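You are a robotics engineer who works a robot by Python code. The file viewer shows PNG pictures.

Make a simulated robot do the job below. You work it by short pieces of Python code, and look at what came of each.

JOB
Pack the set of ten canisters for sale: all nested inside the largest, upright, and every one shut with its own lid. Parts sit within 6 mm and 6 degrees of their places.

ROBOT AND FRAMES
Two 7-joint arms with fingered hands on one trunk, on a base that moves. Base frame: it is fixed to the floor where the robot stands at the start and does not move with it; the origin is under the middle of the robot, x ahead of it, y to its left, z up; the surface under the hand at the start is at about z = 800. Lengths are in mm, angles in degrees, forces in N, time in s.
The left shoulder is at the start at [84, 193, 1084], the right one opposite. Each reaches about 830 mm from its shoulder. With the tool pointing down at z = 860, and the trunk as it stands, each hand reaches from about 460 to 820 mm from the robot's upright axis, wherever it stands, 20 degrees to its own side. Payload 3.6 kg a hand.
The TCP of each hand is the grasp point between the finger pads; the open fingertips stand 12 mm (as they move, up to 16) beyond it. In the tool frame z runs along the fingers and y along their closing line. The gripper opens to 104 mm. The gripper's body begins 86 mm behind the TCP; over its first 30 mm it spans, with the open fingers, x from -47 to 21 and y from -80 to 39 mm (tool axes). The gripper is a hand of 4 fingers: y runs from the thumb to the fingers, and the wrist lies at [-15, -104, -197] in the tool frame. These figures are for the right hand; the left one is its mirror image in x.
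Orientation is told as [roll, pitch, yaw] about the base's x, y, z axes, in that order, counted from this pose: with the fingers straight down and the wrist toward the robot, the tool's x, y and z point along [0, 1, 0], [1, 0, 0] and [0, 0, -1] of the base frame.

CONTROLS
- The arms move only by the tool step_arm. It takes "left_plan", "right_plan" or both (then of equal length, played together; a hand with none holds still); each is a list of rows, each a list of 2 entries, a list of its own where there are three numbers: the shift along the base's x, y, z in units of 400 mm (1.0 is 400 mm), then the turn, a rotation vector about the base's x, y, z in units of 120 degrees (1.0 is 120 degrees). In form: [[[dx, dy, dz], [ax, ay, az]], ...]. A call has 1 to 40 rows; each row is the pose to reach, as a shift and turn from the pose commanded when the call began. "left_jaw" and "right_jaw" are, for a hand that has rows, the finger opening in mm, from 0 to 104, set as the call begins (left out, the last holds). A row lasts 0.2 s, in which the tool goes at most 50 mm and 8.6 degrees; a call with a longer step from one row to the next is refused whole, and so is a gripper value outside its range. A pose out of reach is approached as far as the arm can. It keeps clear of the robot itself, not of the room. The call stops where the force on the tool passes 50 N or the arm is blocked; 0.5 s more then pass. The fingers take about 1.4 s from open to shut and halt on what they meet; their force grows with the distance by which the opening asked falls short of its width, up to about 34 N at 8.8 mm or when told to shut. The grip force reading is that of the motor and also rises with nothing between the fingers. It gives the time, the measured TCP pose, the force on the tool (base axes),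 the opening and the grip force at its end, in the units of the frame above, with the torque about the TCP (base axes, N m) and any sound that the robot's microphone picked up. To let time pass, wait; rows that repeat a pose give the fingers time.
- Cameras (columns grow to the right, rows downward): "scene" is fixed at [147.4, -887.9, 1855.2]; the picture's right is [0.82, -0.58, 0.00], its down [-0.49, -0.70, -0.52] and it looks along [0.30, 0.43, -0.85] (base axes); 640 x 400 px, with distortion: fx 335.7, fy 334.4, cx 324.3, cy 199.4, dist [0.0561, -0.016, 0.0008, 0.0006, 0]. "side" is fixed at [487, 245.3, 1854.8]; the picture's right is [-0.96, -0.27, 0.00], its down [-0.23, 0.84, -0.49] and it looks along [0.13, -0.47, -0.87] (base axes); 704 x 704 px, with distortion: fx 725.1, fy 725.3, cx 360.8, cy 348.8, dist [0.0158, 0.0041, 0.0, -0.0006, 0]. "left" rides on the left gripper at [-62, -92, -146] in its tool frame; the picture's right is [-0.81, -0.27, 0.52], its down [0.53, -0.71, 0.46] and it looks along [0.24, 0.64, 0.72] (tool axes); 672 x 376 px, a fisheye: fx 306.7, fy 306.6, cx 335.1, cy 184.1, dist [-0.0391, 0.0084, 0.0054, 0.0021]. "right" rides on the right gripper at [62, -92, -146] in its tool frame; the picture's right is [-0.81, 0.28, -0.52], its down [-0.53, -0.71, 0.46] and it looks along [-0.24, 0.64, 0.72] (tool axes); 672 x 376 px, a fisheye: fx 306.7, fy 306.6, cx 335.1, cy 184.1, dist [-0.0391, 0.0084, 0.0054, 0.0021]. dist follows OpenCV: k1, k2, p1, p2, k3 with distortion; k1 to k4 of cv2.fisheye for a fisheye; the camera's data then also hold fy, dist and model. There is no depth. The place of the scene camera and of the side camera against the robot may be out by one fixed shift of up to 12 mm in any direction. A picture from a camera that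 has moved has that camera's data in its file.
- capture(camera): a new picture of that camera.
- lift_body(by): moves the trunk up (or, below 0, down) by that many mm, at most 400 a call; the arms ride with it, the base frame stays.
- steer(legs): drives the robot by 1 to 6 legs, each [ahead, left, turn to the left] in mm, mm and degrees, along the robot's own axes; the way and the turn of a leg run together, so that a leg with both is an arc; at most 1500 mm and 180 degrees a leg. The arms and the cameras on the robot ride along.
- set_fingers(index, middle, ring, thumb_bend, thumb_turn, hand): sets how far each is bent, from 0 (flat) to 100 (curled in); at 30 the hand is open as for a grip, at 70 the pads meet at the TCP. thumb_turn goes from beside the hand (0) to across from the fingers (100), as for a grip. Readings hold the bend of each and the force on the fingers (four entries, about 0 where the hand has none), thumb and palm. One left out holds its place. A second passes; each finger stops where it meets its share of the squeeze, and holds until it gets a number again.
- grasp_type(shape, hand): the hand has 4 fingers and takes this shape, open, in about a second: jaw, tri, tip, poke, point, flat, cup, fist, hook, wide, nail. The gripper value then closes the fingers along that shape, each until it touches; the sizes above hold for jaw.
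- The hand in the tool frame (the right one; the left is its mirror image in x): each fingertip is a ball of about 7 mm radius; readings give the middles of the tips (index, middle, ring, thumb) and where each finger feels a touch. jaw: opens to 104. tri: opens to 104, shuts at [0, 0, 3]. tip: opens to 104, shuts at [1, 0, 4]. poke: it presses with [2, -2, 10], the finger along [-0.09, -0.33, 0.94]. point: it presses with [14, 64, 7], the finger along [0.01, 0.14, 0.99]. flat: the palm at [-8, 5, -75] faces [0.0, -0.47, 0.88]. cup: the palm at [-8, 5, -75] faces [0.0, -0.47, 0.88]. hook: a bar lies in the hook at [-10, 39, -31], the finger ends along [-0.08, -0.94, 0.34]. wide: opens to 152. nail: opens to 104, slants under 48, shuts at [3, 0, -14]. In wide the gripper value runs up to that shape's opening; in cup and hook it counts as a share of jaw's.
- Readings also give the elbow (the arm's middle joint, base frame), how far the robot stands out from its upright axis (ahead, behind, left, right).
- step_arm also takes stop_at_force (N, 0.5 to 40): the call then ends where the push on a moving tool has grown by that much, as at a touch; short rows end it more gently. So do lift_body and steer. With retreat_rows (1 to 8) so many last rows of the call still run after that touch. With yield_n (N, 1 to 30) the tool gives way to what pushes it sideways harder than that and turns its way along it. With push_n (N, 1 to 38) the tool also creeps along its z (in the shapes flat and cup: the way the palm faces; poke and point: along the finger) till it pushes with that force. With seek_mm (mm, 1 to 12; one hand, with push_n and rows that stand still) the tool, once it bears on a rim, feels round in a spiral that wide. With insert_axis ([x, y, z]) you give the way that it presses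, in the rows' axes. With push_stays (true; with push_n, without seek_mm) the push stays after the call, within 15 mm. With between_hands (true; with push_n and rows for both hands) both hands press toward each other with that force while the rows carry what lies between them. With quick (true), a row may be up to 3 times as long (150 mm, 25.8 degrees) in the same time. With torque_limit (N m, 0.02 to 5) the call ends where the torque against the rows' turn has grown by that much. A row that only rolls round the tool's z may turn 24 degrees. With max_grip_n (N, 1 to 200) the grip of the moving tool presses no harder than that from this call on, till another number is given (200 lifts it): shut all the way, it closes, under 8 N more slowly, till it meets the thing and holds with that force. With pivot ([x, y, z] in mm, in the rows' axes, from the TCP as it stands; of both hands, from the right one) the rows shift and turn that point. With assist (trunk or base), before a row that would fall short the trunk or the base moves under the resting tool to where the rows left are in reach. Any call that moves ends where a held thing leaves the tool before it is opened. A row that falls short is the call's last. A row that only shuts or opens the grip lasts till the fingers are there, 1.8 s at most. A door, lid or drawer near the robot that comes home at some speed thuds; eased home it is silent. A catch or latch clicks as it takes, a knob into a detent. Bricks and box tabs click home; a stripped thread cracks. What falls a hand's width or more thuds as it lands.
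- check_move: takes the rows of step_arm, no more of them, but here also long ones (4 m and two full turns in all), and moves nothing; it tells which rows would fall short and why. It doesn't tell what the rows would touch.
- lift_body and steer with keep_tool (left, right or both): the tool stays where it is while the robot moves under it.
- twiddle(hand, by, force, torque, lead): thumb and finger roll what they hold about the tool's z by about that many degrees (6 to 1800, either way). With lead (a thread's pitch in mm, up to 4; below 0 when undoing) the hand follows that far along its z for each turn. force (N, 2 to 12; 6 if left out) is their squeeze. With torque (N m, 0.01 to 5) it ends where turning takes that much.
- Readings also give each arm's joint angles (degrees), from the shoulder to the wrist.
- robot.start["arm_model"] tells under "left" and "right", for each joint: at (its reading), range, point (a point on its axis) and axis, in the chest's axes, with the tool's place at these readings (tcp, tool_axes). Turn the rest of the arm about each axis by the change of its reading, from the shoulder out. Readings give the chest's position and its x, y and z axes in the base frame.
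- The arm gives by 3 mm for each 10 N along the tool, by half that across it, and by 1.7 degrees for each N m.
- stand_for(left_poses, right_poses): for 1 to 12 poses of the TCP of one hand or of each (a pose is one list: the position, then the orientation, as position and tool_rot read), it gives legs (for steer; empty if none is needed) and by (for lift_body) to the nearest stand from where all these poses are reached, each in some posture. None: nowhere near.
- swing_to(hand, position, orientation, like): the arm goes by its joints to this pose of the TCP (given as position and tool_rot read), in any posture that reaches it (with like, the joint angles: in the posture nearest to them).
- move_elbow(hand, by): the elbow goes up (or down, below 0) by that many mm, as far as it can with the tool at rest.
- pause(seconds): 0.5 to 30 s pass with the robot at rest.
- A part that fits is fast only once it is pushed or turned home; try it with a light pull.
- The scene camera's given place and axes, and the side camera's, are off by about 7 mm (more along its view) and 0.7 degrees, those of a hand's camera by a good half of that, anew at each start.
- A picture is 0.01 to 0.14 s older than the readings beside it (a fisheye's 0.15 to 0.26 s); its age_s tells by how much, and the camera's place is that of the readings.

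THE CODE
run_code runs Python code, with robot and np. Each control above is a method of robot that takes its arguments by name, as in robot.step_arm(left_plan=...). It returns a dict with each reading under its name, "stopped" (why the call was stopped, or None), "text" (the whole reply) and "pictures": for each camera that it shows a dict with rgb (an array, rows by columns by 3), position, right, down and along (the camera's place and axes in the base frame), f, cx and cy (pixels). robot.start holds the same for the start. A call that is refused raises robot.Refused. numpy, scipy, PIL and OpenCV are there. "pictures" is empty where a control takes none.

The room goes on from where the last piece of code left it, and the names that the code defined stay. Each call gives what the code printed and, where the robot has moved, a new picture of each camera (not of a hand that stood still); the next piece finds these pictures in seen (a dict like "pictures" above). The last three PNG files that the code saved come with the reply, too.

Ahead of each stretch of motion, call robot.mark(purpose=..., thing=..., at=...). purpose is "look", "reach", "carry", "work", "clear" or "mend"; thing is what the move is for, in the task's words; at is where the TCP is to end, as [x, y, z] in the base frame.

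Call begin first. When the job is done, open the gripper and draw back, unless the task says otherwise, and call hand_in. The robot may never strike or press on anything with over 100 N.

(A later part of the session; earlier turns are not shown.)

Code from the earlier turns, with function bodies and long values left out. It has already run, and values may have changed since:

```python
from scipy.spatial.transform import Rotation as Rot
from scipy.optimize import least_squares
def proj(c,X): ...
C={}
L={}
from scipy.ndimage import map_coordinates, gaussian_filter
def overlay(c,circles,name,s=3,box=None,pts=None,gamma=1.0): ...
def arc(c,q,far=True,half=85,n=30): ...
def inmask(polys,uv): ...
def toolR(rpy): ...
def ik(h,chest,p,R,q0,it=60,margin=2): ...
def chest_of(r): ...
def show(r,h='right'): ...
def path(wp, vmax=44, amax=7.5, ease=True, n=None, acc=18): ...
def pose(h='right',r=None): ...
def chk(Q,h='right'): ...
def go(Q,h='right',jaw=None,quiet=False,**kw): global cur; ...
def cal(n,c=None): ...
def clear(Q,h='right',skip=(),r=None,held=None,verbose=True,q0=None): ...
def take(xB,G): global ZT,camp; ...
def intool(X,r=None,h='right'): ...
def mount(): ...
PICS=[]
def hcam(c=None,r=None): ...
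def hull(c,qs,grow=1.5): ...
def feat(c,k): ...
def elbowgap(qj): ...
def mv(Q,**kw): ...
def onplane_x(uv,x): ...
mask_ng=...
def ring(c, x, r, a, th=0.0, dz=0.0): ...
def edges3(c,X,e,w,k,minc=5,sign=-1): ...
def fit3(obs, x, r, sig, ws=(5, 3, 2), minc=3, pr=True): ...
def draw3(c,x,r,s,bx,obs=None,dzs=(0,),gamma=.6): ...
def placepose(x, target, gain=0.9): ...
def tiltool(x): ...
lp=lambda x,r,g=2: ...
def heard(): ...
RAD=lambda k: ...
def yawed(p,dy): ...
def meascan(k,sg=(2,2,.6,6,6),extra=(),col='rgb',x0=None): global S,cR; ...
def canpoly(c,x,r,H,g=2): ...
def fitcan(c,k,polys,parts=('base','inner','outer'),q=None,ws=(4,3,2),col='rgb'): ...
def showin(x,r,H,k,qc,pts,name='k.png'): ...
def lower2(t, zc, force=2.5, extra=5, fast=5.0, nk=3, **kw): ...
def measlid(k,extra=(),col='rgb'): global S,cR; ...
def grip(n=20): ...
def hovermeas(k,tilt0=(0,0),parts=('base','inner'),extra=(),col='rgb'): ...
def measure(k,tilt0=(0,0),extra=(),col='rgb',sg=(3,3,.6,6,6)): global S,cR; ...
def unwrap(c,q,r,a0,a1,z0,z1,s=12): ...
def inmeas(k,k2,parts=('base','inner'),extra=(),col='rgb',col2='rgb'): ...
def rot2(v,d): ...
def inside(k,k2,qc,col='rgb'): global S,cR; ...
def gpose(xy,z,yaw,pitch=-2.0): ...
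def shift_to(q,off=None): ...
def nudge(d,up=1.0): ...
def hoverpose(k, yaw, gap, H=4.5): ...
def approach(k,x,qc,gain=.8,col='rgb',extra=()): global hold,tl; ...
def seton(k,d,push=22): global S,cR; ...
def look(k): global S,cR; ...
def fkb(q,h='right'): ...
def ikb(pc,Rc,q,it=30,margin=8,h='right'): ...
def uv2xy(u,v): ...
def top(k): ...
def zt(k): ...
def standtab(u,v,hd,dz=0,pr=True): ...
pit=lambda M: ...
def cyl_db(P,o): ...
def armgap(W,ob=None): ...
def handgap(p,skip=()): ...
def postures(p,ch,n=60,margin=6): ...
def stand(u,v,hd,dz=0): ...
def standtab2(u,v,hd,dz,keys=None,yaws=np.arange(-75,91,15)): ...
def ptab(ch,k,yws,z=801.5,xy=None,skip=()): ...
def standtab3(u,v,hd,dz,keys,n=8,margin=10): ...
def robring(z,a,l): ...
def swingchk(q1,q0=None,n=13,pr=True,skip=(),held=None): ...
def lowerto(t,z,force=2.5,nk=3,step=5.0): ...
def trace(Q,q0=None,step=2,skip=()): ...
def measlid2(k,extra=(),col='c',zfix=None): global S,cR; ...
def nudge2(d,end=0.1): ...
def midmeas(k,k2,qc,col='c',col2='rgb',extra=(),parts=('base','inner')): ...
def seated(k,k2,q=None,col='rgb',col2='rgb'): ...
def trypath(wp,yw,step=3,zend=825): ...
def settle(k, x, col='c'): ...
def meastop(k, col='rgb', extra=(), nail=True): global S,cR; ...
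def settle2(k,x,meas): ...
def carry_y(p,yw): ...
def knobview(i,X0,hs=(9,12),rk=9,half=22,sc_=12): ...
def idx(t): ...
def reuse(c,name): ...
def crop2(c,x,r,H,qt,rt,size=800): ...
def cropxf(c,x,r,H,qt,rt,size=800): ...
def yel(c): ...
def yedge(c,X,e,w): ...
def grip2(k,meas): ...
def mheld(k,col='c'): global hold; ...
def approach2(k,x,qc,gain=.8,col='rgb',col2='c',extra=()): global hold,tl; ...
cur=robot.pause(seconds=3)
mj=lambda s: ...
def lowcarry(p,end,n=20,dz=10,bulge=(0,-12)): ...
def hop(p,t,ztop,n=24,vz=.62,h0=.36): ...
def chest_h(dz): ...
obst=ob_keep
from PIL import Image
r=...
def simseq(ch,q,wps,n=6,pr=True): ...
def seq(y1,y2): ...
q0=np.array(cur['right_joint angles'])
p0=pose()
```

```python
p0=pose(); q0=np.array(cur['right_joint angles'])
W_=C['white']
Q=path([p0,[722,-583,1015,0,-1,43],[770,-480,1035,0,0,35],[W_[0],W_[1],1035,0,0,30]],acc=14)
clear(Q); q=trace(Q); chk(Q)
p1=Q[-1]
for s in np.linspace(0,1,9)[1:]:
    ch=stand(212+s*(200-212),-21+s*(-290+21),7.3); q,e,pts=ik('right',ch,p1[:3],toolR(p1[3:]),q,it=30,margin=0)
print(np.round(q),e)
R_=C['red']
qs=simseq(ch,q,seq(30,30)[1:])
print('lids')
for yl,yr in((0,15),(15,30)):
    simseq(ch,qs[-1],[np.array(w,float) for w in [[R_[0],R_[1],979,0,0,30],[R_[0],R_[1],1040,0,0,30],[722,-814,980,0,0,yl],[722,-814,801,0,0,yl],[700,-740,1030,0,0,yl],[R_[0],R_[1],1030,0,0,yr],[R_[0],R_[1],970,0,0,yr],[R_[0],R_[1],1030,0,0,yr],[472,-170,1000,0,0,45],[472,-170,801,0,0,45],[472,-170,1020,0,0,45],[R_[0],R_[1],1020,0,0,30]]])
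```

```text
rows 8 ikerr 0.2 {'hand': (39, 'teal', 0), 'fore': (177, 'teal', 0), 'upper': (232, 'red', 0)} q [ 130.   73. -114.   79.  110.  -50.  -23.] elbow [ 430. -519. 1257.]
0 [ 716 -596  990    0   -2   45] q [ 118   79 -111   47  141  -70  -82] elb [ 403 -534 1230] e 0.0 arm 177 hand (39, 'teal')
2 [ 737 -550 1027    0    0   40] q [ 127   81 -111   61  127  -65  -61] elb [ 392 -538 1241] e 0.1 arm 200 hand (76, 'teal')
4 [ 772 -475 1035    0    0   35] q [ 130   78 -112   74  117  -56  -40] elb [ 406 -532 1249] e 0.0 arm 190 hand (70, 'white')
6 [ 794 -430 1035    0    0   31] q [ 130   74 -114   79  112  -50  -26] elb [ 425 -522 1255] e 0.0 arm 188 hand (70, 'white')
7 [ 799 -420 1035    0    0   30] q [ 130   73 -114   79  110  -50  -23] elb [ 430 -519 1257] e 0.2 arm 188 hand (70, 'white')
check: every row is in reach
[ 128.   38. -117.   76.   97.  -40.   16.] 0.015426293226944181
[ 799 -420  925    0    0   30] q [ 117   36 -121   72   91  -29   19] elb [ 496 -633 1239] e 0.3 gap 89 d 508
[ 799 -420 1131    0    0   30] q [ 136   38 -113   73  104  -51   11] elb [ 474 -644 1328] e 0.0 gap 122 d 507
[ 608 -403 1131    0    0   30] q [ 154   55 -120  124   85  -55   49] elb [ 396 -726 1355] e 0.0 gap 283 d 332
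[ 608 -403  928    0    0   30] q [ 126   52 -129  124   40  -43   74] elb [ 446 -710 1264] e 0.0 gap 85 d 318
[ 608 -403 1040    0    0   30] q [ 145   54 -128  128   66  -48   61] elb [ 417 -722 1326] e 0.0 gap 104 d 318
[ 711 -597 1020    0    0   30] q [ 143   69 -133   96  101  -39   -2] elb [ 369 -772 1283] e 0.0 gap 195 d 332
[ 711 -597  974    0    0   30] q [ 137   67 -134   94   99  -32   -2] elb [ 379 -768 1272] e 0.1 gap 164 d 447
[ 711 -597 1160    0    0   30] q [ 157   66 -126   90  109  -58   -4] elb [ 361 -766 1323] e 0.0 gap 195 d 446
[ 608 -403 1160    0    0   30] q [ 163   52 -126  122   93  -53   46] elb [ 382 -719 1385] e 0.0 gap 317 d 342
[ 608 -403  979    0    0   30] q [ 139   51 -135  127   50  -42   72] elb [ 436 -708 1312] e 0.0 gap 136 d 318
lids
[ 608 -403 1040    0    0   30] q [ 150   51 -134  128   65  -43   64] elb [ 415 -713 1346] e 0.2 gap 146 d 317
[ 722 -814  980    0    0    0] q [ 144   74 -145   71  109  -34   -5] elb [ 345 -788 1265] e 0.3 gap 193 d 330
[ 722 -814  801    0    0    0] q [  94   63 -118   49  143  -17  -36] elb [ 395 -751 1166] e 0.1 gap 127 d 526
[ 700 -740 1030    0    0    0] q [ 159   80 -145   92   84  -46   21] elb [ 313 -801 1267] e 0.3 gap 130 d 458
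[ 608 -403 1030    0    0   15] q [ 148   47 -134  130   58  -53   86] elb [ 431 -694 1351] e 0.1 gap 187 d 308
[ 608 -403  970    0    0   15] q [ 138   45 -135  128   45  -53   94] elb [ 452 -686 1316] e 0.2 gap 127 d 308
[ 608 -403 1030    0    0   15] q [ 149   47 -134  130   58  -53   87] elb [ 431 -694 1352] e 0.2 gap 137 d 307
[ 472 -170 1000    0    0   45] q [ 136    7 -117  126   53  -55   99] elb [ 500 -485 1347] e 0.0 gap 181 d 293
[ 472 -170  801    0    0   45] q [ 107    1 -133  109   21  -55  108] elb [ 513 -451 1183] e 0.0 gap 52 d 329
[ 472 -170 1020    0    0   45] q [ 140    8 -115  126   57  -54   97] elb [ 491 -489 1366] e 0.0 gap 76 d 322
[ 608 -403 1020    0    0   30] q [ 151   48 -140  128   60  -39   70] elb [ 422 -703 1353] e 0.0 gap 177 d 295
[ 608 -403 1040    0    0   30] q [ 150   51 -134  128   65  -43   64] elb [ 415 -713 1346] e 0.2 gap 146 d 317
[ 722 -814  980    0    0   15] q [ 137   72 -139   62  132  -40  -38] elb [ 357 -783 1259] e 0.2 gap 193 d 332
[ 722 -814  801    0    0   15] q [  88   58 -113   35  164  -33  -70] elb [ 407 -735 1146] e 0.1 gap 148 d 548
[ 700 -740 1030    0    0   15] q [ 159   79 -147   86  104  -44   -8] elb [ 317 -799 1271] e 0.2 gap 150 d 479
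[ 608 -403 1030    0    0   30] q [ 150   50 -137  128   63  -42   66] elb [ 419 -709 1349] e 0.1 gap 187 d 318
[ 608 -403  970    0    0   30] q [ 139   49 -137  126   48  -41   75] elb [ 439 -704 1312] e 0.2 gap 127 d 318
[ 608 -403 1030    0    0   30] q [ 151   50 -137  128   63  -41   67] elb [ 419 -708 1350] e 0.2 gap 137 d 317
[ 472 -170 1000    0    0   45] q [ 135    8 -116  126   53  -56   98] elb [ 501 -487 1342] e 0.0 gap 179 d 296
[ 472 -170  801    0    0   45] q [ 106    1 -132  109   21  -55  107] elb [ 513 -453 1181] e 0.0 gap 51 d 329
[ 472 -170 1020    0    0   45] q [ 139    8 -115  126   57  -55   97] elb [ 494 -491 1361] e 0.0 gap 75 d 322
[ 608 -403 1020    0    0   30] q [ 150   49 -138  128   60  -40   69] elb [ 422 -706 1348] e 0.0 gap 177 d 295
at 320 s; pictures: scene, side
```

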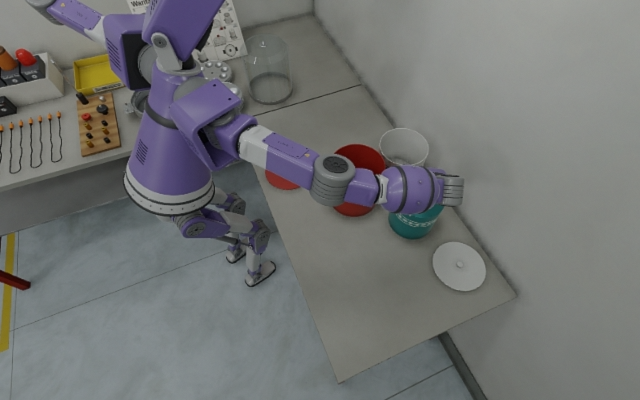

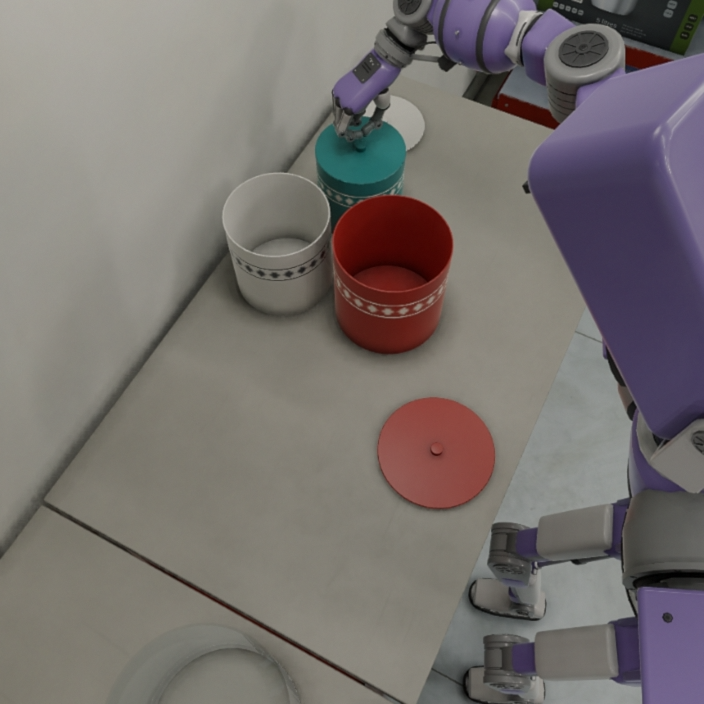

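```python
xt=toolR([0,0,30])[:,0]; pw=np.r_[np.array(W_[:2])+6*xt[:2],1035,0,0,30]
robot.mark(purpose='reach',thing='white canister',at=[float(pw[0]),float(pw[1]),925.])
Q=path([p0,[722,-583,1015,0,-1,43],[769,-478,1035,0,0,35],pw],acc=14); mv(Q)
b=np.array(cur['robot x, y, heading']); d=rot2(uv2xy(200,-290)-b[:2],-b[2]) if False else None
th=np.radians(b[2]); dv=uv2xy(200,-290)-b[:2]; leg=[float(np.cos(th)*dv[0]+np.sin(th)*dv[1]),float(-np.sin(th)*dv[0]+np.cos(th)*dv[1]),0.]
print(leg)
cur=robot.steer(legs=[leg],keep_tool='right'); print(cur['text'])
```

```text
t 321.7 stop None | pos [795.2, -413.2, 1036.4] rot [0.2, 0.0, 30.2] F [0.1, 0.2, 0.3] T [0.0, -0.01, 0.0] w 0.0 g 20.0
   tips [[4.2, 3.1, -13.8], [-7.9, -2.0, -59.1], [-25.1, -3.6, -66.0], [1.8, -5.5, -15.5]] ff [0.2, 0.1, 0.0, 0.1, 0.0, 0.1] bend [77.0, 100.0, 100.0, 51.0, 100.0]
   q [127.6, 73.7, -110.4, 81.5, 107.7, -50.3, -20.9] elbow [427.6, -521.5, 1252.8] base [203.0, -64.5, 7.3] chest [234.0, -59.2, 1240.3]
[-101.43459555034681, -250.35609717035487, 0.0]
time: 328.0
left_position: [316.5, 327.8, 1201.0]
left_tool_rot: [0.0, 0.0, 64.1]
left_force: [-0.2, -0.3, -0.5]
left_torque: [0.0, -0.04, 0.0]
left_width: 104.0
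left_grasp_force: 0.1
left_shape: jaw
left_bend: [30.0, 30.0, 30.0, 30.0, 97.0]
left_finger forces: [0.0, 0.1, 0.0, 0.0, 0.1, 0.0]
left_fingertips: [[-6.4, 58.1, 2.5], [11.0, 59.0, 3.9], [27.6, 59.9, -0.1], [0.9, -59.1, 1.6]]
left_joint angles: [91.8, 119.6, -49.2, 102.3, 79.6, -82.7, 43.1]
left_elbow: [13.1, 130.1, 1293.2]
right_position: [796.4, -426.5, 1037.0]
right_tool_rot: [0.3, 0.0, 29.4]
right_force: [-0.1, -0.3, -0.4]
right_torque: [0.01, 0.01, 0.0]
right_width: 0.0
right_grasp_force: 20.0
right_shape: nail
right_bend: [77.0, 100.0, 100.0, 51.0, 100.0]
right_finger forces: [0.0, 0.1, 0.0, 0.0, 0.0, 0.0]
right_fingertips: [[4.2, 3.1, -13.8], [-7.9, -2.0, -59.1], [-25.1, -3.6, -66.0], [1.8, -5.5, -15.5]]
right_joint angles: [128.8, 38.7, -116.6, 78.4, 94.8, -41.3, 18.8]
right_elbow: [481.5, -659.2, 1291.3]
trunk travel left (down, up): [-457.0, 79.0]
robot x, y, heading: [132.6, -330.5, 7.0]
stands out: [695.0, 260.0, 711.0, 444.0]
chest position: [169.8, -329.1, 1236.1]
chest axes: [[0.918, 0.114, -0.3797], [-0.1233, 0.9924, 0.0], [0.3768, 0.0468, 0.9251]]
at 328 s; pictures: scene, right, left, side
```

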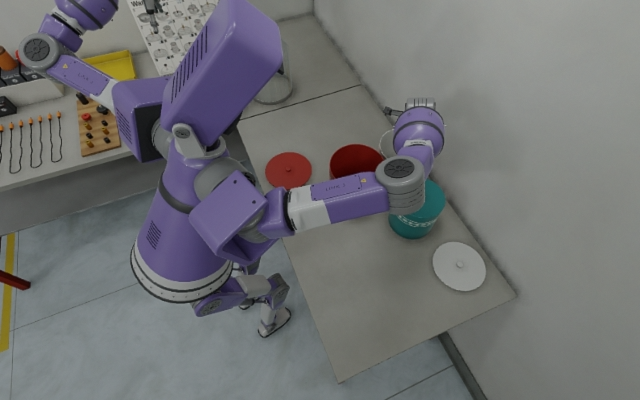

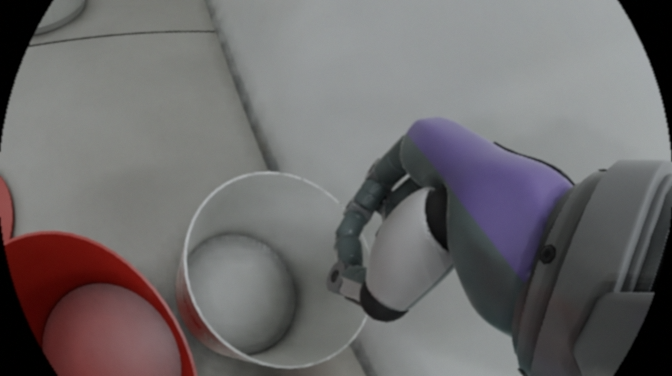

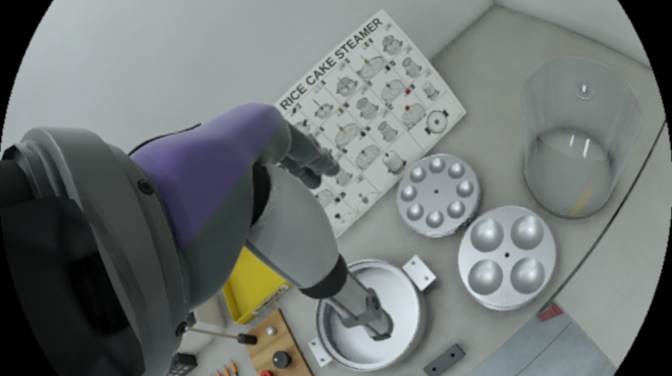

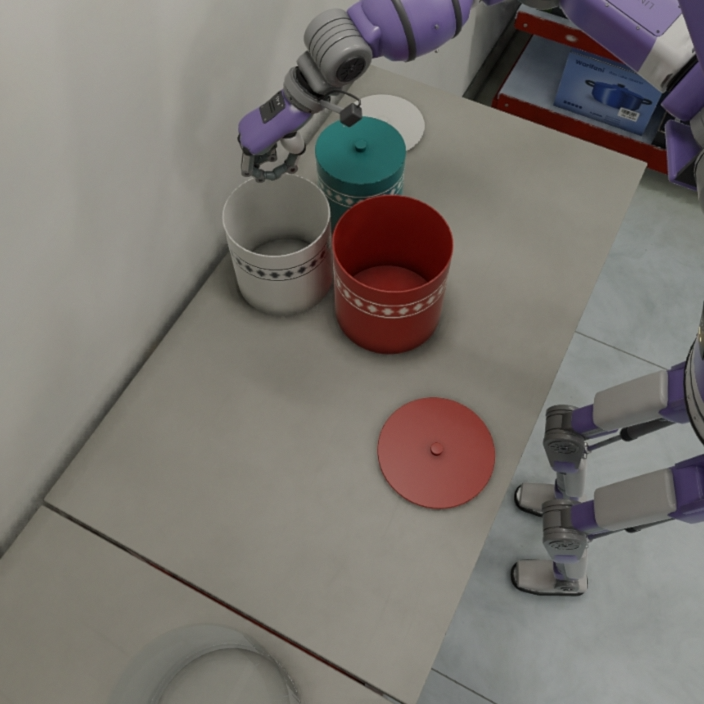

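```python
cR=hcam(); S=cal('side')
qw,uv=fitcan(cR,'white',mask_ng,('inner','outer'),ws=(5,3,2))
qws,uvs=fitcan(S,'white',[],('base','inner','outer'),ws=(2.5,2,1.5))
qrs,uvs2=fitcan(S,'red',[],('base','inner','outer'),ws=(2.5,2,1.5),col='c')
im1=overlay(cR,[(*qw,RAD('white')),(qw[0],qw[1],ZT+2.3,RAD('white')-2.1)],None,3.5,(150,150,400,376),pts=uv)
Image.fromarray(im1).save('a.png')
cur=robot.grasp_type(shape='wide',hand='right'); show(cur,'right')
cR=hcam(); S=cal('side')
Image.fromarray(overlay(S,[],None,4,(190,60,400,330))).save('b.png')
```

```text
can white [797.32, -418.68, 971.29] n [47, 26] res [0.0, -0.73]
  can white [796.8, -420.43, 971.29] n [22, 56, 34] res [-0.13, 0.12, -0.14]
  can red [607.81, -403.98, 988.23] n [40, 37, 50] res [0.02, -0.82, 0.15]
t 328.9 stop None | pos [796.4, -426.5, 1037.1] rot [0.3, -0.1, 29.4] F [-0.3, -0.4, -0.5] T [0.01, 0.0, 0.02] w 148.1 g 0.0
   tips [[4.4, 75.7, -11.2], [-12.4, 80.1, -10.7], [-30.2, 76.6, -12.3], [-1.2, -81.4, -11.5]] ff [0.1, 0.0, 0.0, 0.0, 0.0, 0.0] bend [20.0, 18.0, 19.0, 1.0, 100.0]
   q [128.8, 38.6, -116.6, 78.4, 94.8, -41.3, 18.8] elbow [481.5, -659.2, 1291.3] base [132.6, -330.6, 7.0] chest [169.7, -329.2, 1236.1]
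at 329 s; pictures: scene, right, side, a.png, b.png
```

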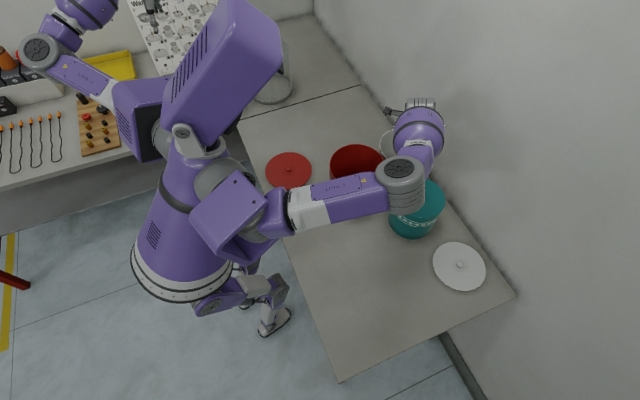

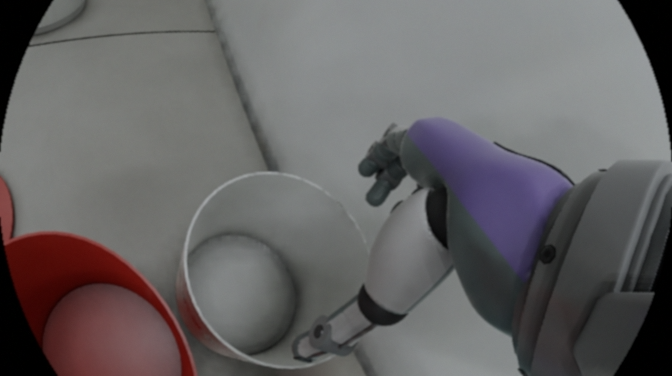

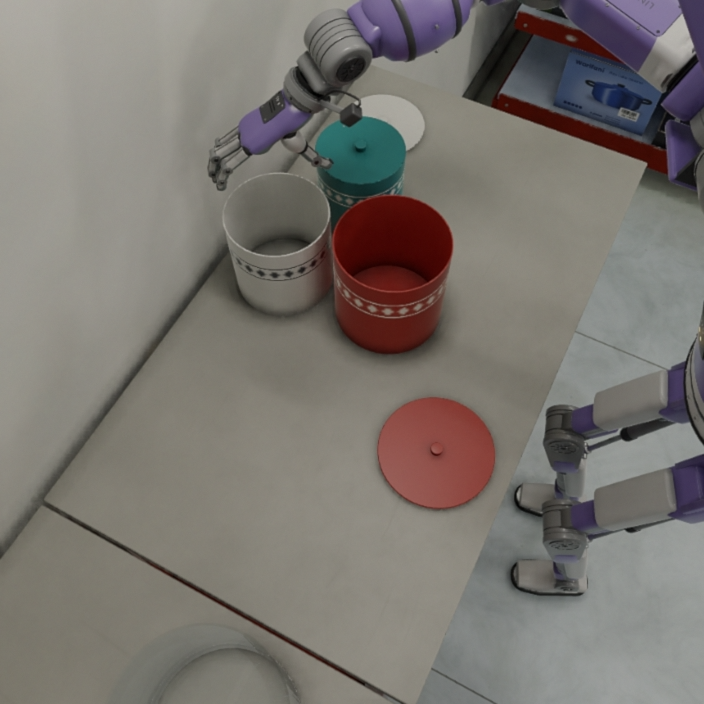

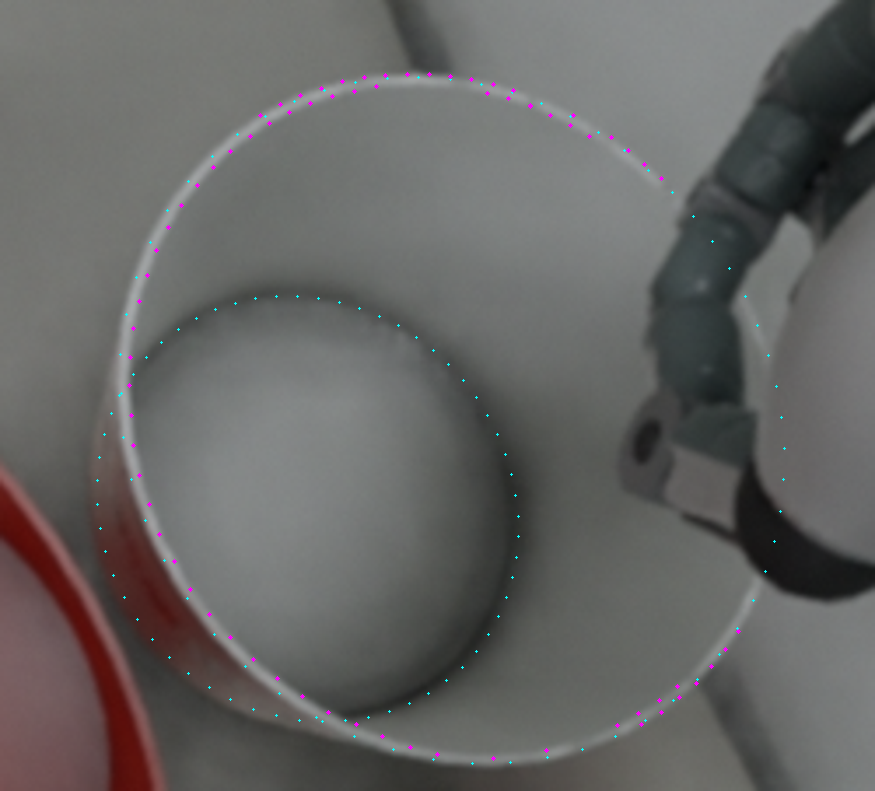

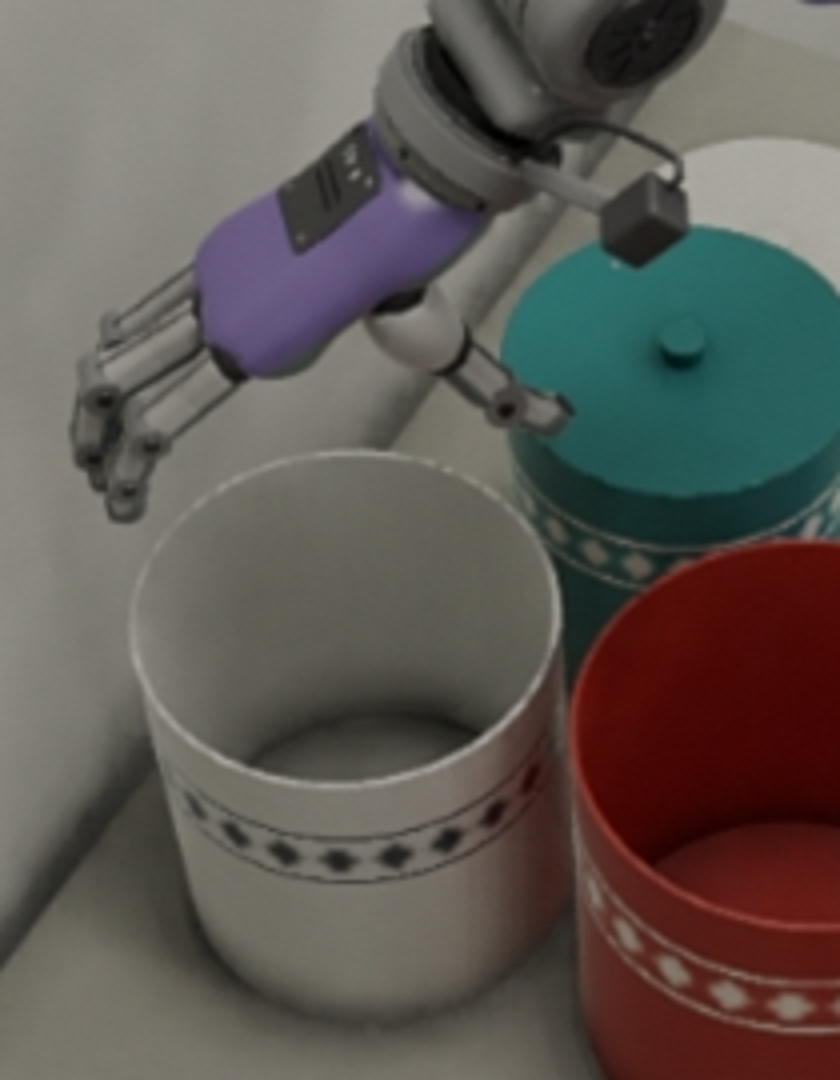

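```python
C['white'][0],C['white'][1]=797.2,-419.3; obst['white'][:2]=[797.2,-419.3]
R=toolR([0,0,30]); t=np.r_[np.array([797.2,-419.3,914])-R@np.array([-6.5,2.3,0]),0,0,30]; p=pose()
s=np.arange(1,13)/12; Q=p+np.outer(mj(s*2.2),t-p); Q[:,2]=p[2]+mj(s)*(t[2]-p[2]); print(np.round(Q[:,2]))
mv(Q,jaw=102)
go([pose()]*2,jaw=122)
print(cur['text'].split('right_position')[1][:900])
cR=hcam(); S=cal('side')
Image.fromarray(overlay(S,[],None,4,(190,100,400,330))).save('b.png')
```

```text
[1036. 1033. 1024. 1011.  994.  976.  957.  940.  927.  918.  915.  914.]
t 332.6 stop None | pos [794.0, -414.9, 913.2] rot [0.2, -0.2, 29.9] F [0.4, 0.0, -0.5] T [0.01, 0.0, 0.04] w 96.6 g 0.0
   tips [[6.5, 52.9, 3.9], [-10.4, 58.0, 3.7], [-27.4, 59.0, -0.5], [-0.1, -58.3, 2.3]] ff [0.0, 0.1, 0.0, 0.1, 0.0, 0.0] bend [33.0, 31.0, 31.0, 34.0, 97.0]
   q [115.7, 34.7, -119.8, 74.4, 84.3, -28.9, 25.8] elbow [498.3, -640.9, 1230.0] base [132.6, -330.5, 7.0] chest [168.7, -329.0, 1238.2]
t 333.8 stop None | pos [793.9, -414.7, 913.5] rot [0.2, -0.2, 30.0] F [0.7, 0.2, -0.2] T [0.01, -0.02, 0.03] w 120.5 g 0.1
   tips [[6.0, 68.6, -2.2], [-10.3, 68.2, -0.7], [-26.9, 68.5, -5.0], [-0.1, -69.0, -3.1]] ff [0.0, 0.0, 0.0, 0.0, 0.1, 0.0] bend [25.0, 25.0, 24.0, 3.0, 98.0]
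   q [115.7, 34.7, -119.8, 74.4, 84.3, -28.9, 25.8] elbow [500.8, -639.1, 1231.8] base [132.6, -330.6, 7.0] chest [168.7, -329.0, 1238.2]
   >> left_mean force: [0.1, -0.06, 0.07]
   >> right_mean force: [0.08, 0.04, -0.04]
: [793.9, -414.7, 913.5]
right_tool_rot: [0.2, -0.2, 30.0]
right_force: [0.7, 0.2, -0.2]
right_mean force: [0.08, 0.04, -0.04]
right_torque: [0.01, -0.02, 0.03]
right_width: 120.5
right_grasp_force: 0.1
right_shape: wide
right_bend: [25.0, 25.0, 24.0, 3.0, 98.0]
right_finger forces: [0.0, 0.0, 0.0, 0.0, 0.1, 0.0]
right_fingertips: [[6.0, 68.6, -2.2], [-10.3, 68.2, -0.7], [-26.9, 68.5, -5.0], [-0.1, -69.0, -3.1]]
right_joint angles: [115.7, 34.7, -119.8, 74.4, 84.3, -28.9, 25.8]
right_elbow: [500.8, -639.1, 1231.8]
right joints allow a turn about the tool's z of: [0.0, 0.0]
trunk travel left (down, up): [-457.0, 79.0]
robot x, y, heading: [132.6, -330.6, 7.0]
stands out: [730.0, 260.0, 711.0, 427.0]
chest position: [168.7, -329.0, 1238.2]
chest axes: [[0.9188, 0.1141, -0.3779], [-0.1233, 0.9924, 0.0], [0.375, 0.0466, 0.9259]]
at 334 s; pictures: scene, right, side, b.png
```

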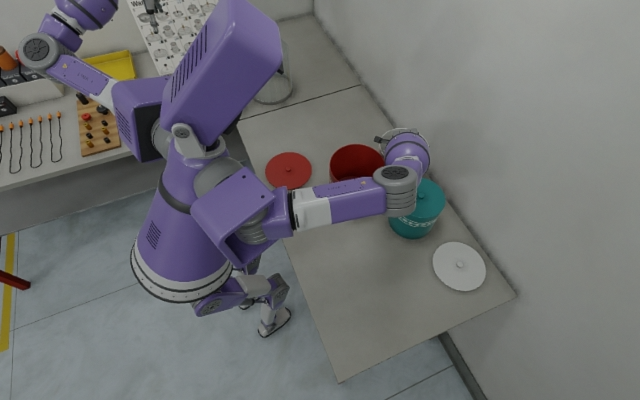

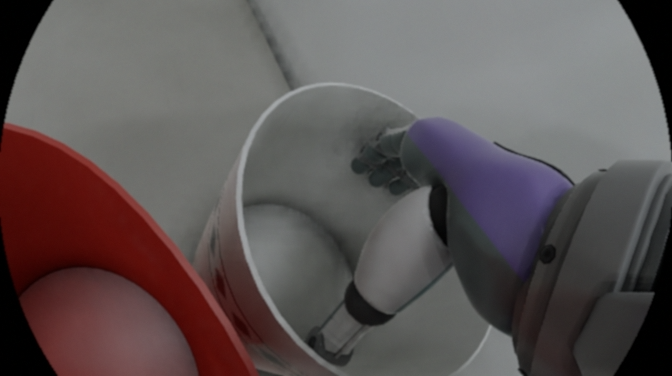

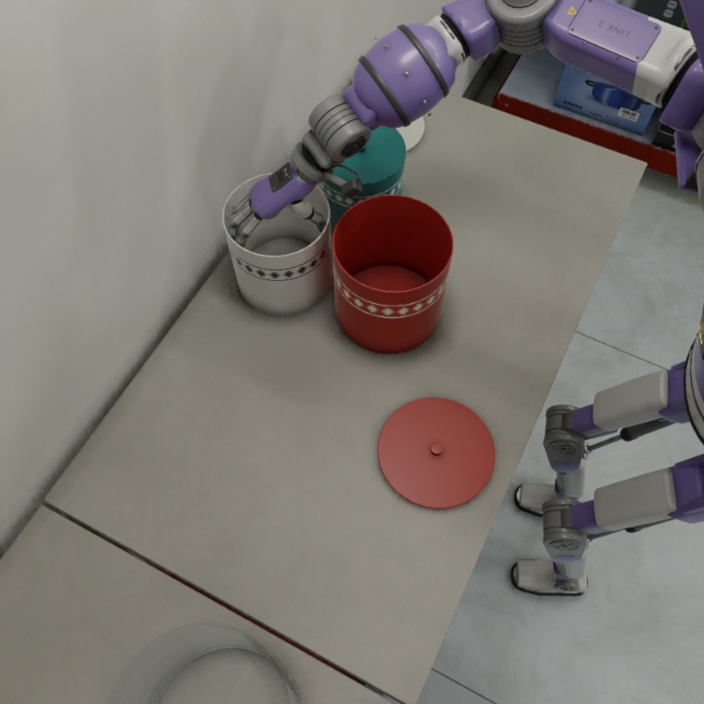

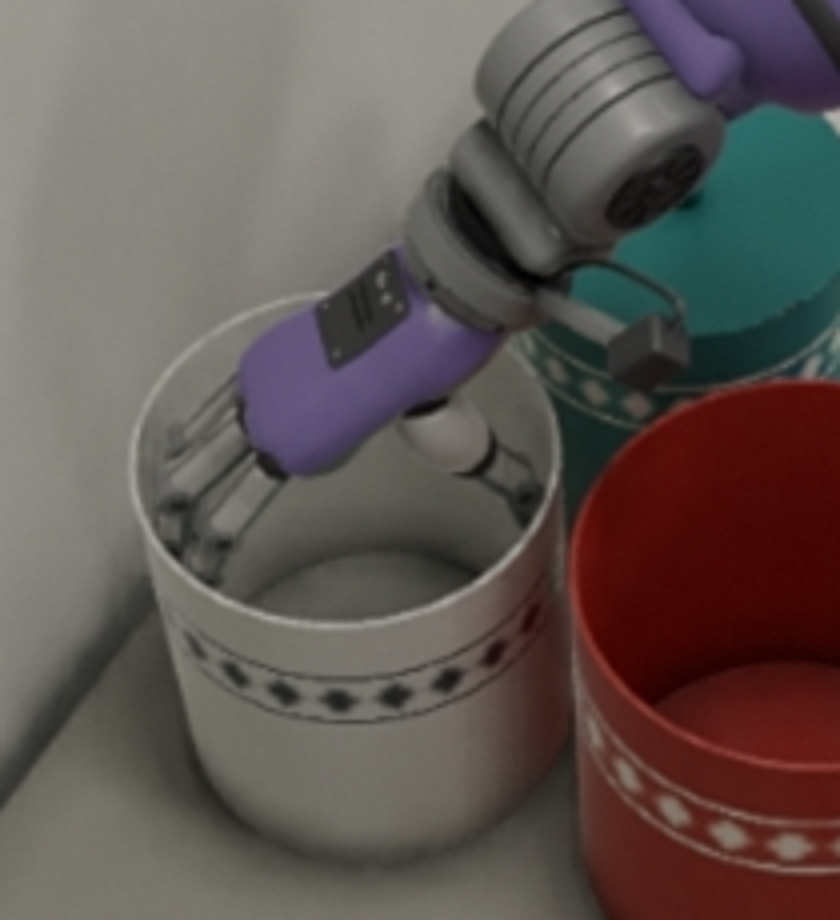

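```python
go([pose()]*2,jaw=134)
print([l for l in cur['text'].split('\n') if 'touch' in l or 'feel' in l])
cR=hcam(); S=cal('side')
Image.fromarray(overlay(S,[],None,4,(190,100,400,330))).save('b.png')
```

```text
t 335.1 stop None | pos [794.0, -414.6, 913.2] rot [0.2, -0.3, 30.0] F [-1.1, 0.3, -0.3] T [0.0, -0.02, 0.0] w 131.8 g 10.1
   tips [[5.8, 69.3, -3.8], [-10.9, 70.6, -5.3], [-27.5, 73.3, -9.3], [-0.7, -66.1, -2.7]] ff [0.0, 0.0, 0.5, 0.1, 0.1, 0.0] bend [25.0, 24.0, 21.0, 2.0, 100.0]
   q [115.7, 34.7, -119.8, 74.4, 84.2, -28.8, 25.9] elbow [499.6, -641.1, 1228.3] base [132.6, -330.6, 7.0] chest [168.7, -329.1, 1238.2]
   >> left_mean force: [-0.06, -0.06, -0.01]
   >> right_mean force: [-0.04, -0.01, -0.65]
[]
at 335 s; pictures: scene, right, side, b.png
```

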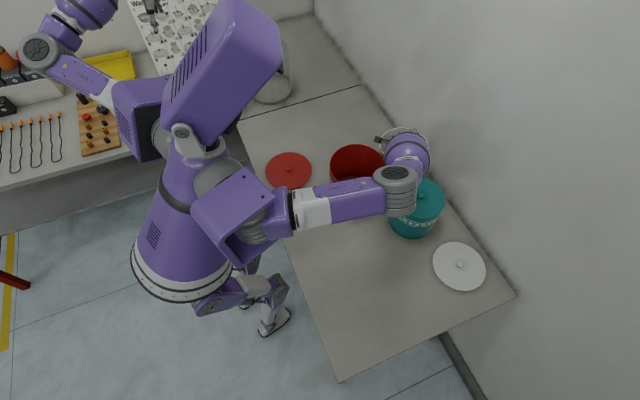

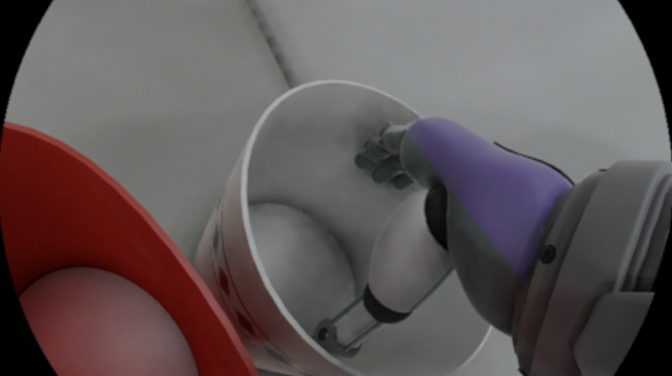

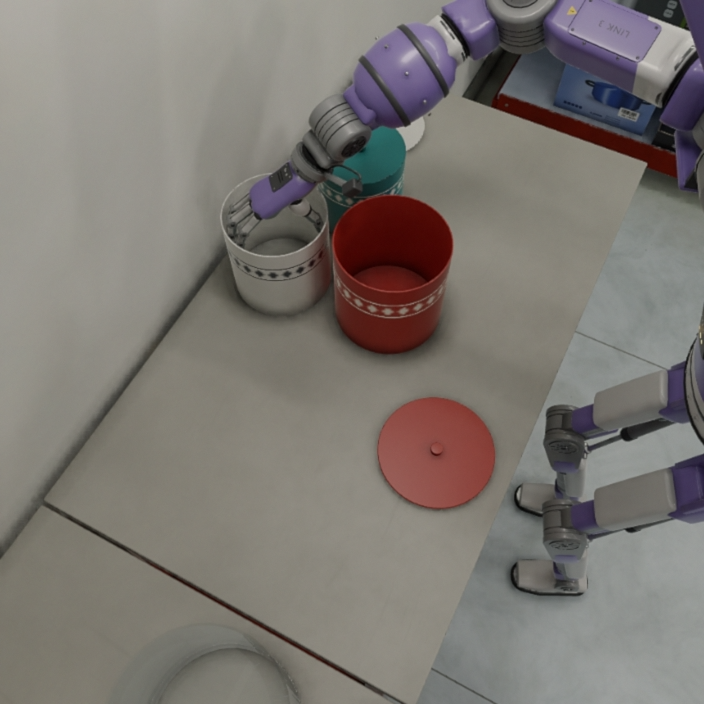

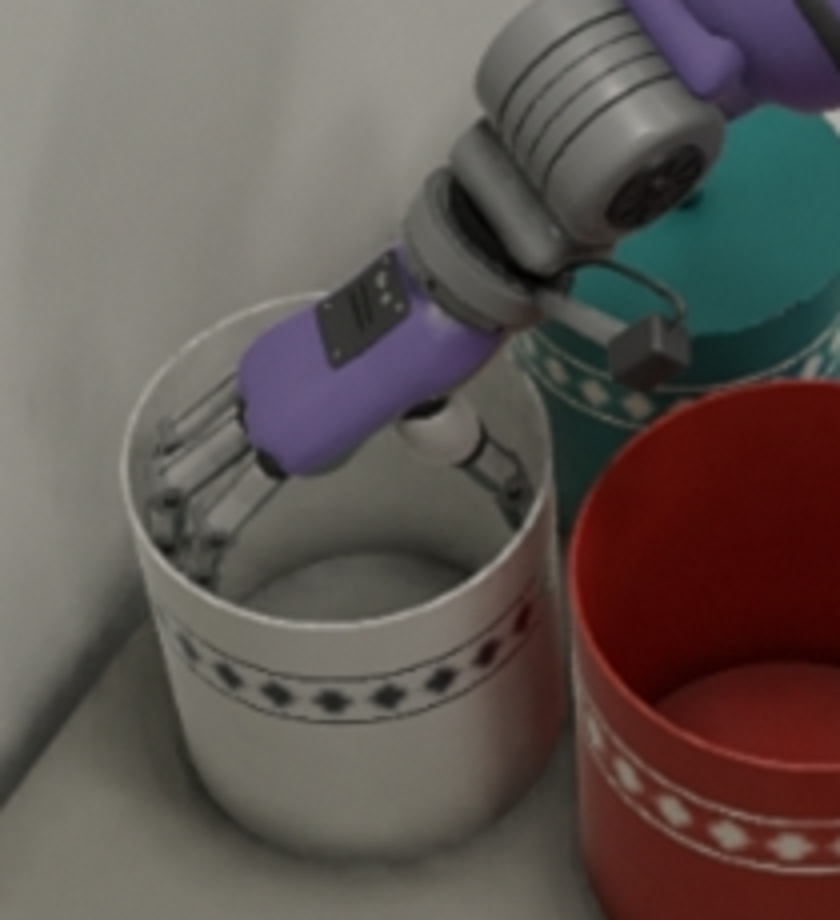

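```python
def ridge3(c,X,e,w,sign=1,minc=3):
    img=gaussian_filter(c['rgb'].astype(float).mean(2),.6); uv=proj(c,X); tg=np.cross([0,0,1.],e); t=proj(c,X+tg*.1)-uv; n=np.c_[t[:,1],-t[:,0]]; n/=np.linalg.norm(n,axis=1)[:,None]
    d=3.5 if c['model']=='fisheye' else 2.; s=np.arange(-w-d,w+d+.01,.25); pts=uv[:,None]+s[None,:,None]*n[:,None]
    pr=sign*map_coordinates(img,[pts[...,1],pts[...,0]],order=1,mode='nearest'); m=int(d*4); g=pr[:,m:-m]-np.maximum(pr[:,:-2*m],pr[:,2*m:]); g2=pr[:,m:-m]-.5*(pr[:,:-2*m]+pr[:,2*m:]); sm=s[m:-m]
    j=g2.argmax(1); i=np.arange(len(j)); gm=g2[i,j]; ww=np.clip(g2-.5*gm[:,None],0,None)*(np.abs(sm[None]-sm[j][:,None])<=3); off=(ww*sm).sum(1)/np.maximum(ww.sum(1),1e-9)
    H,W=img.shape; ok=(g[i,j]>minc)&(np.abs(sm[j])<w-.1)&(uv[:,0]>6)&(uv[:,0]<W-7)&(uv[:,1]>6)&(uv[:,1]<H-7)
    return uv+off[:,None]*n,n,ok
mask_wide=[[(395,140),(420,110),(672,150),(672,376),(510,345),(445,275),(400,325),(350,300),(360,245),(395,190)]]
def fitrim(x0,cams,r=None,sig=(4,4,3,3,3),ws=(6,3,2),bands=()):
    r=r or RAD('white')-1.05; x0=np.array(x0,float); x=x0.copy(); sig=np.array(sig,float); A=np.linspace(0,2*np.pi,140,endpoint=False)
    for w in ws:
        ob=[]
        for c,polys in cams:
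            ww=w if c['model']=='fisheye' else max(1.5,w/2)
            X,e=ring(c,x,r,A); uv,nn,ok=ridge3(c,X,e,ww); ok&=~inmask(polys,uv); ob.append((c,A[ok],uv[ok],nn[ok],r,0))
            if c['model']!='fisheye':
                for dz in bands:
                    a=arc(c,x,False,65,50); X,e=ring(c,x,r+1.05,a,0,dz); uv,nn,ok=ridge3(c,X,e,min(ww,1.5),-1); ok&=~inmask(polys,uv); ob.append((c,a[ok],uv[ok],nn[ok],r+1.05,dz))
        f=lambda p:np.concatenate([((proj(c,ring(c,p,rr,a,0,dz)[0])-uv)*nn).sum(1) for c,a,uv,nn,rr,dz in ob if len(a)]+[.4*(p-x0)/sig])
        s=least_squares(f,x,loss='cauchy',f_scale=.4); x=s.x
    sd_=np.sqrt(np.diag(np.linalg.inv(s.jac.T@s.jac)))*.4
    print('  rim',np.round(x,2).tolist(),'+-',np.round(sd_,1).tolist(),'n',[len(o[1]) for o in ob],'res %.2f'%np.median(np.abs(s.fun))); return x,ob
HW=C['white'][2]-ZT
def bottom(x,H): return x[:3]-H*Rot.from_rotvec(np.radians([x[3],x[4],0])).apply([0,0,1.])
cW=PICS[-2][0]; c_pre=hcam(PICS[-2][0],PICS[-2][1])
x_pre,ob=fitrim([797.2,-419.3,971.3,0,0],[(c_pre,mask_wide)]); print('before spreading',bottom(x_pre,HW))
xw,ob=fitrim([800,-417,971.3,0,0],[(cR,mask_wide)]); print(bottom(xw,HW))
xw,ob=fitrim(xw,[(cR,mask_wide),(S,[])]); print(bottom(xw,HW),intool(xw),tiltool(xw))
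Image.fromarray(draw3(cR,xw,RAD('white')-1.05,2.6,(170,60,520,376),ob[0][2],(0,HW))).save('a.png')
Image.fromarray(draw3(S,xw,RAD('white')-1.05,5,(205,160,350,330),ob[1][2],(0,HW))).save('b.png')
```

```text
  rim [798.51, -418.92, 971.13, 0.01, -0.23] +- [0.1, 0.1, 0.1, 0.1, 0.1] n [74] res 0.10
before spreading [ 799.2 -418.9  803.4]
  rim [800.68, -417.94, 972.01, -0.13, 0.05] +- [0.1, 0.1, 0.1, 0.1, 0.1] n [75] res 0.09
[ 800.5 -418.3  804.3]
  rim [800.46, -418.06, 971.96, 0.06, 0.25] +- [0.1, 0.1, 0.1, 0.1, 0.1] n [74, 116] res 0.20
[ 799.7 -417.9  804.2] [ -6.    4.2 -58.8] [ 0.5 -0. ]
at 335 s; pictures: a.png, b.png
```

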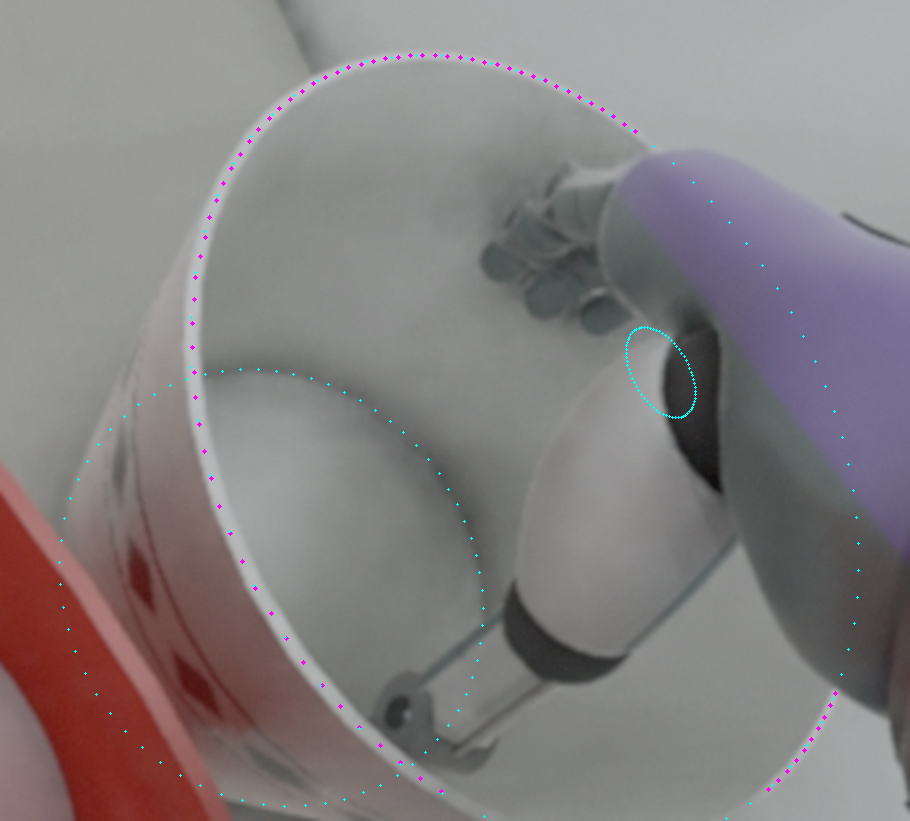

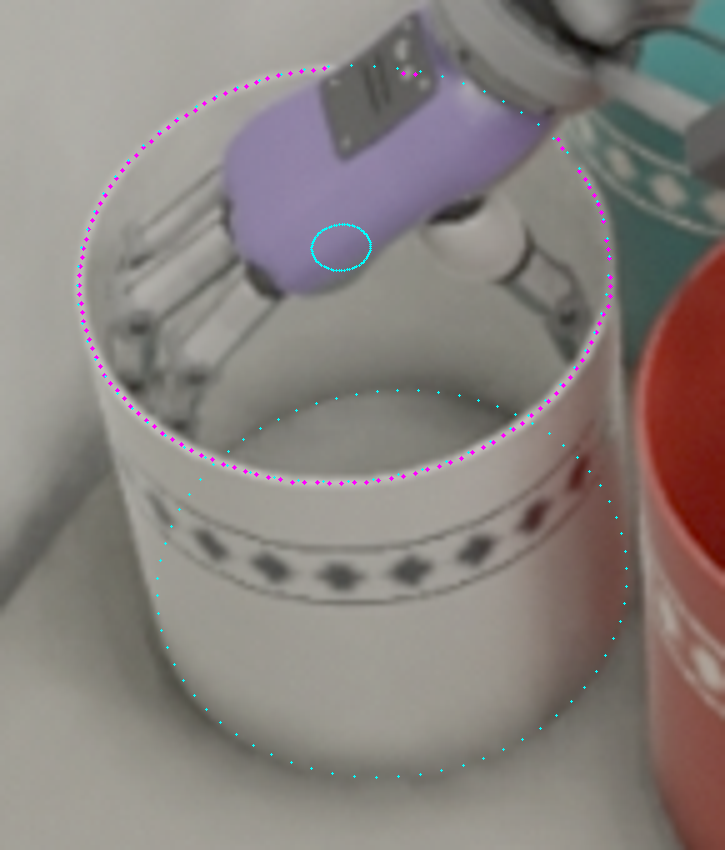

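```python
def mwhite(side=True):
    global cR,S,hw_,tw_
    cR=hcam(); S=cal('side'); p=pose(); R=toolR(p[3:])
    n=R@Rot.from_rotvec(np.radians([tw_[0],tw_[1],0])).apply([0,0,-1.]); x0=np.r_[p[:3]+R@hw_,np.degrees(-n[1]),np.degrees(n[0])]
    x,ob=fitrim(x0,[(cR,mask_wide)],ws=(9,5,3,2)); hw_=intool(x); tw_=tiltool(x); print('  in tool',hw_,'tilt',tw_,'bottom',bottom(x,HW))
    Image.fromarray(draw3(cR,x,RAD('white')-1.05,2.2,(60,40,520,376),ob[0][2],(0,HW))).save('a.png'); return x
xw,ob=fitrim(xw,[(cR,mask_wide)]); hw_=intool(xw); tw_=tiltool(xw); print(hw_,tw_)
robot.mark(purpose='carry',thing='white canister',at=[605.,-399.,916.])
p=pose(); go([p+[0,0,z,0,0,0] for z in (0.5,2,5,9,12,12,12,12)],jaw=139)
xw=mwhite()
```

```text
rim [800.68, -417.94, 972.01, -0.13, 0.05] +- [0.1, 0.1, 0.1, 0.1, 0.1] n [75] res 0.09
[ -6.    4.4 -58.8] [ 0.4 -0.3]
t 337.5 stop None | pos [791.4, -414.1, 924.6] rot [-0.2, -0.2, 29.8] F [0.4, -0.3, 0.1] T [0.09, -0.28, 0.0] w 134.8 g 0.8
   tips [[6.0, 73.9, -8.1], [-10.8, 72.9, -6.3], [-27.3, 74.8, -10.2], [-1.1, -65.7, -2.4]] ff [0.0, 4.2, 2.2, 0.1, 7.2, 0.1] bend [21.0, 22.0, 19.0, 6.0, 100.0]
   q [118.7, 35.1, -121.6, 76.5, 84.5, -29.2, 27.3] elbow [498.4, -643.9, 1243.5] base [132.6, -330.6, 7.0] chest [169.8, -328.4, 1235.0]
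   >> left_mean force: [-0.02, -0.11, -0.02]
   >> right_mean force: [0.15, 0.02, -0.21]
   >> right_touch: [-, [-11.5, 86.8, -22.2], [-32.2, 82.0, -13.3], [3.4, -74.0, 0.7]]
  rim [800.15, -417.37, 970.94, -0.12, -0.27] +- [0.1, 0.1, 0.1, 0.1, 0.1] n [80] res 0.11
  in tool [ -7.3   6.1 -46.3] tilt [ 0. -0.] bottom [ 800.9 -417.7  803.2]
at 338 s; pictures: scene, right, side, a.png
```

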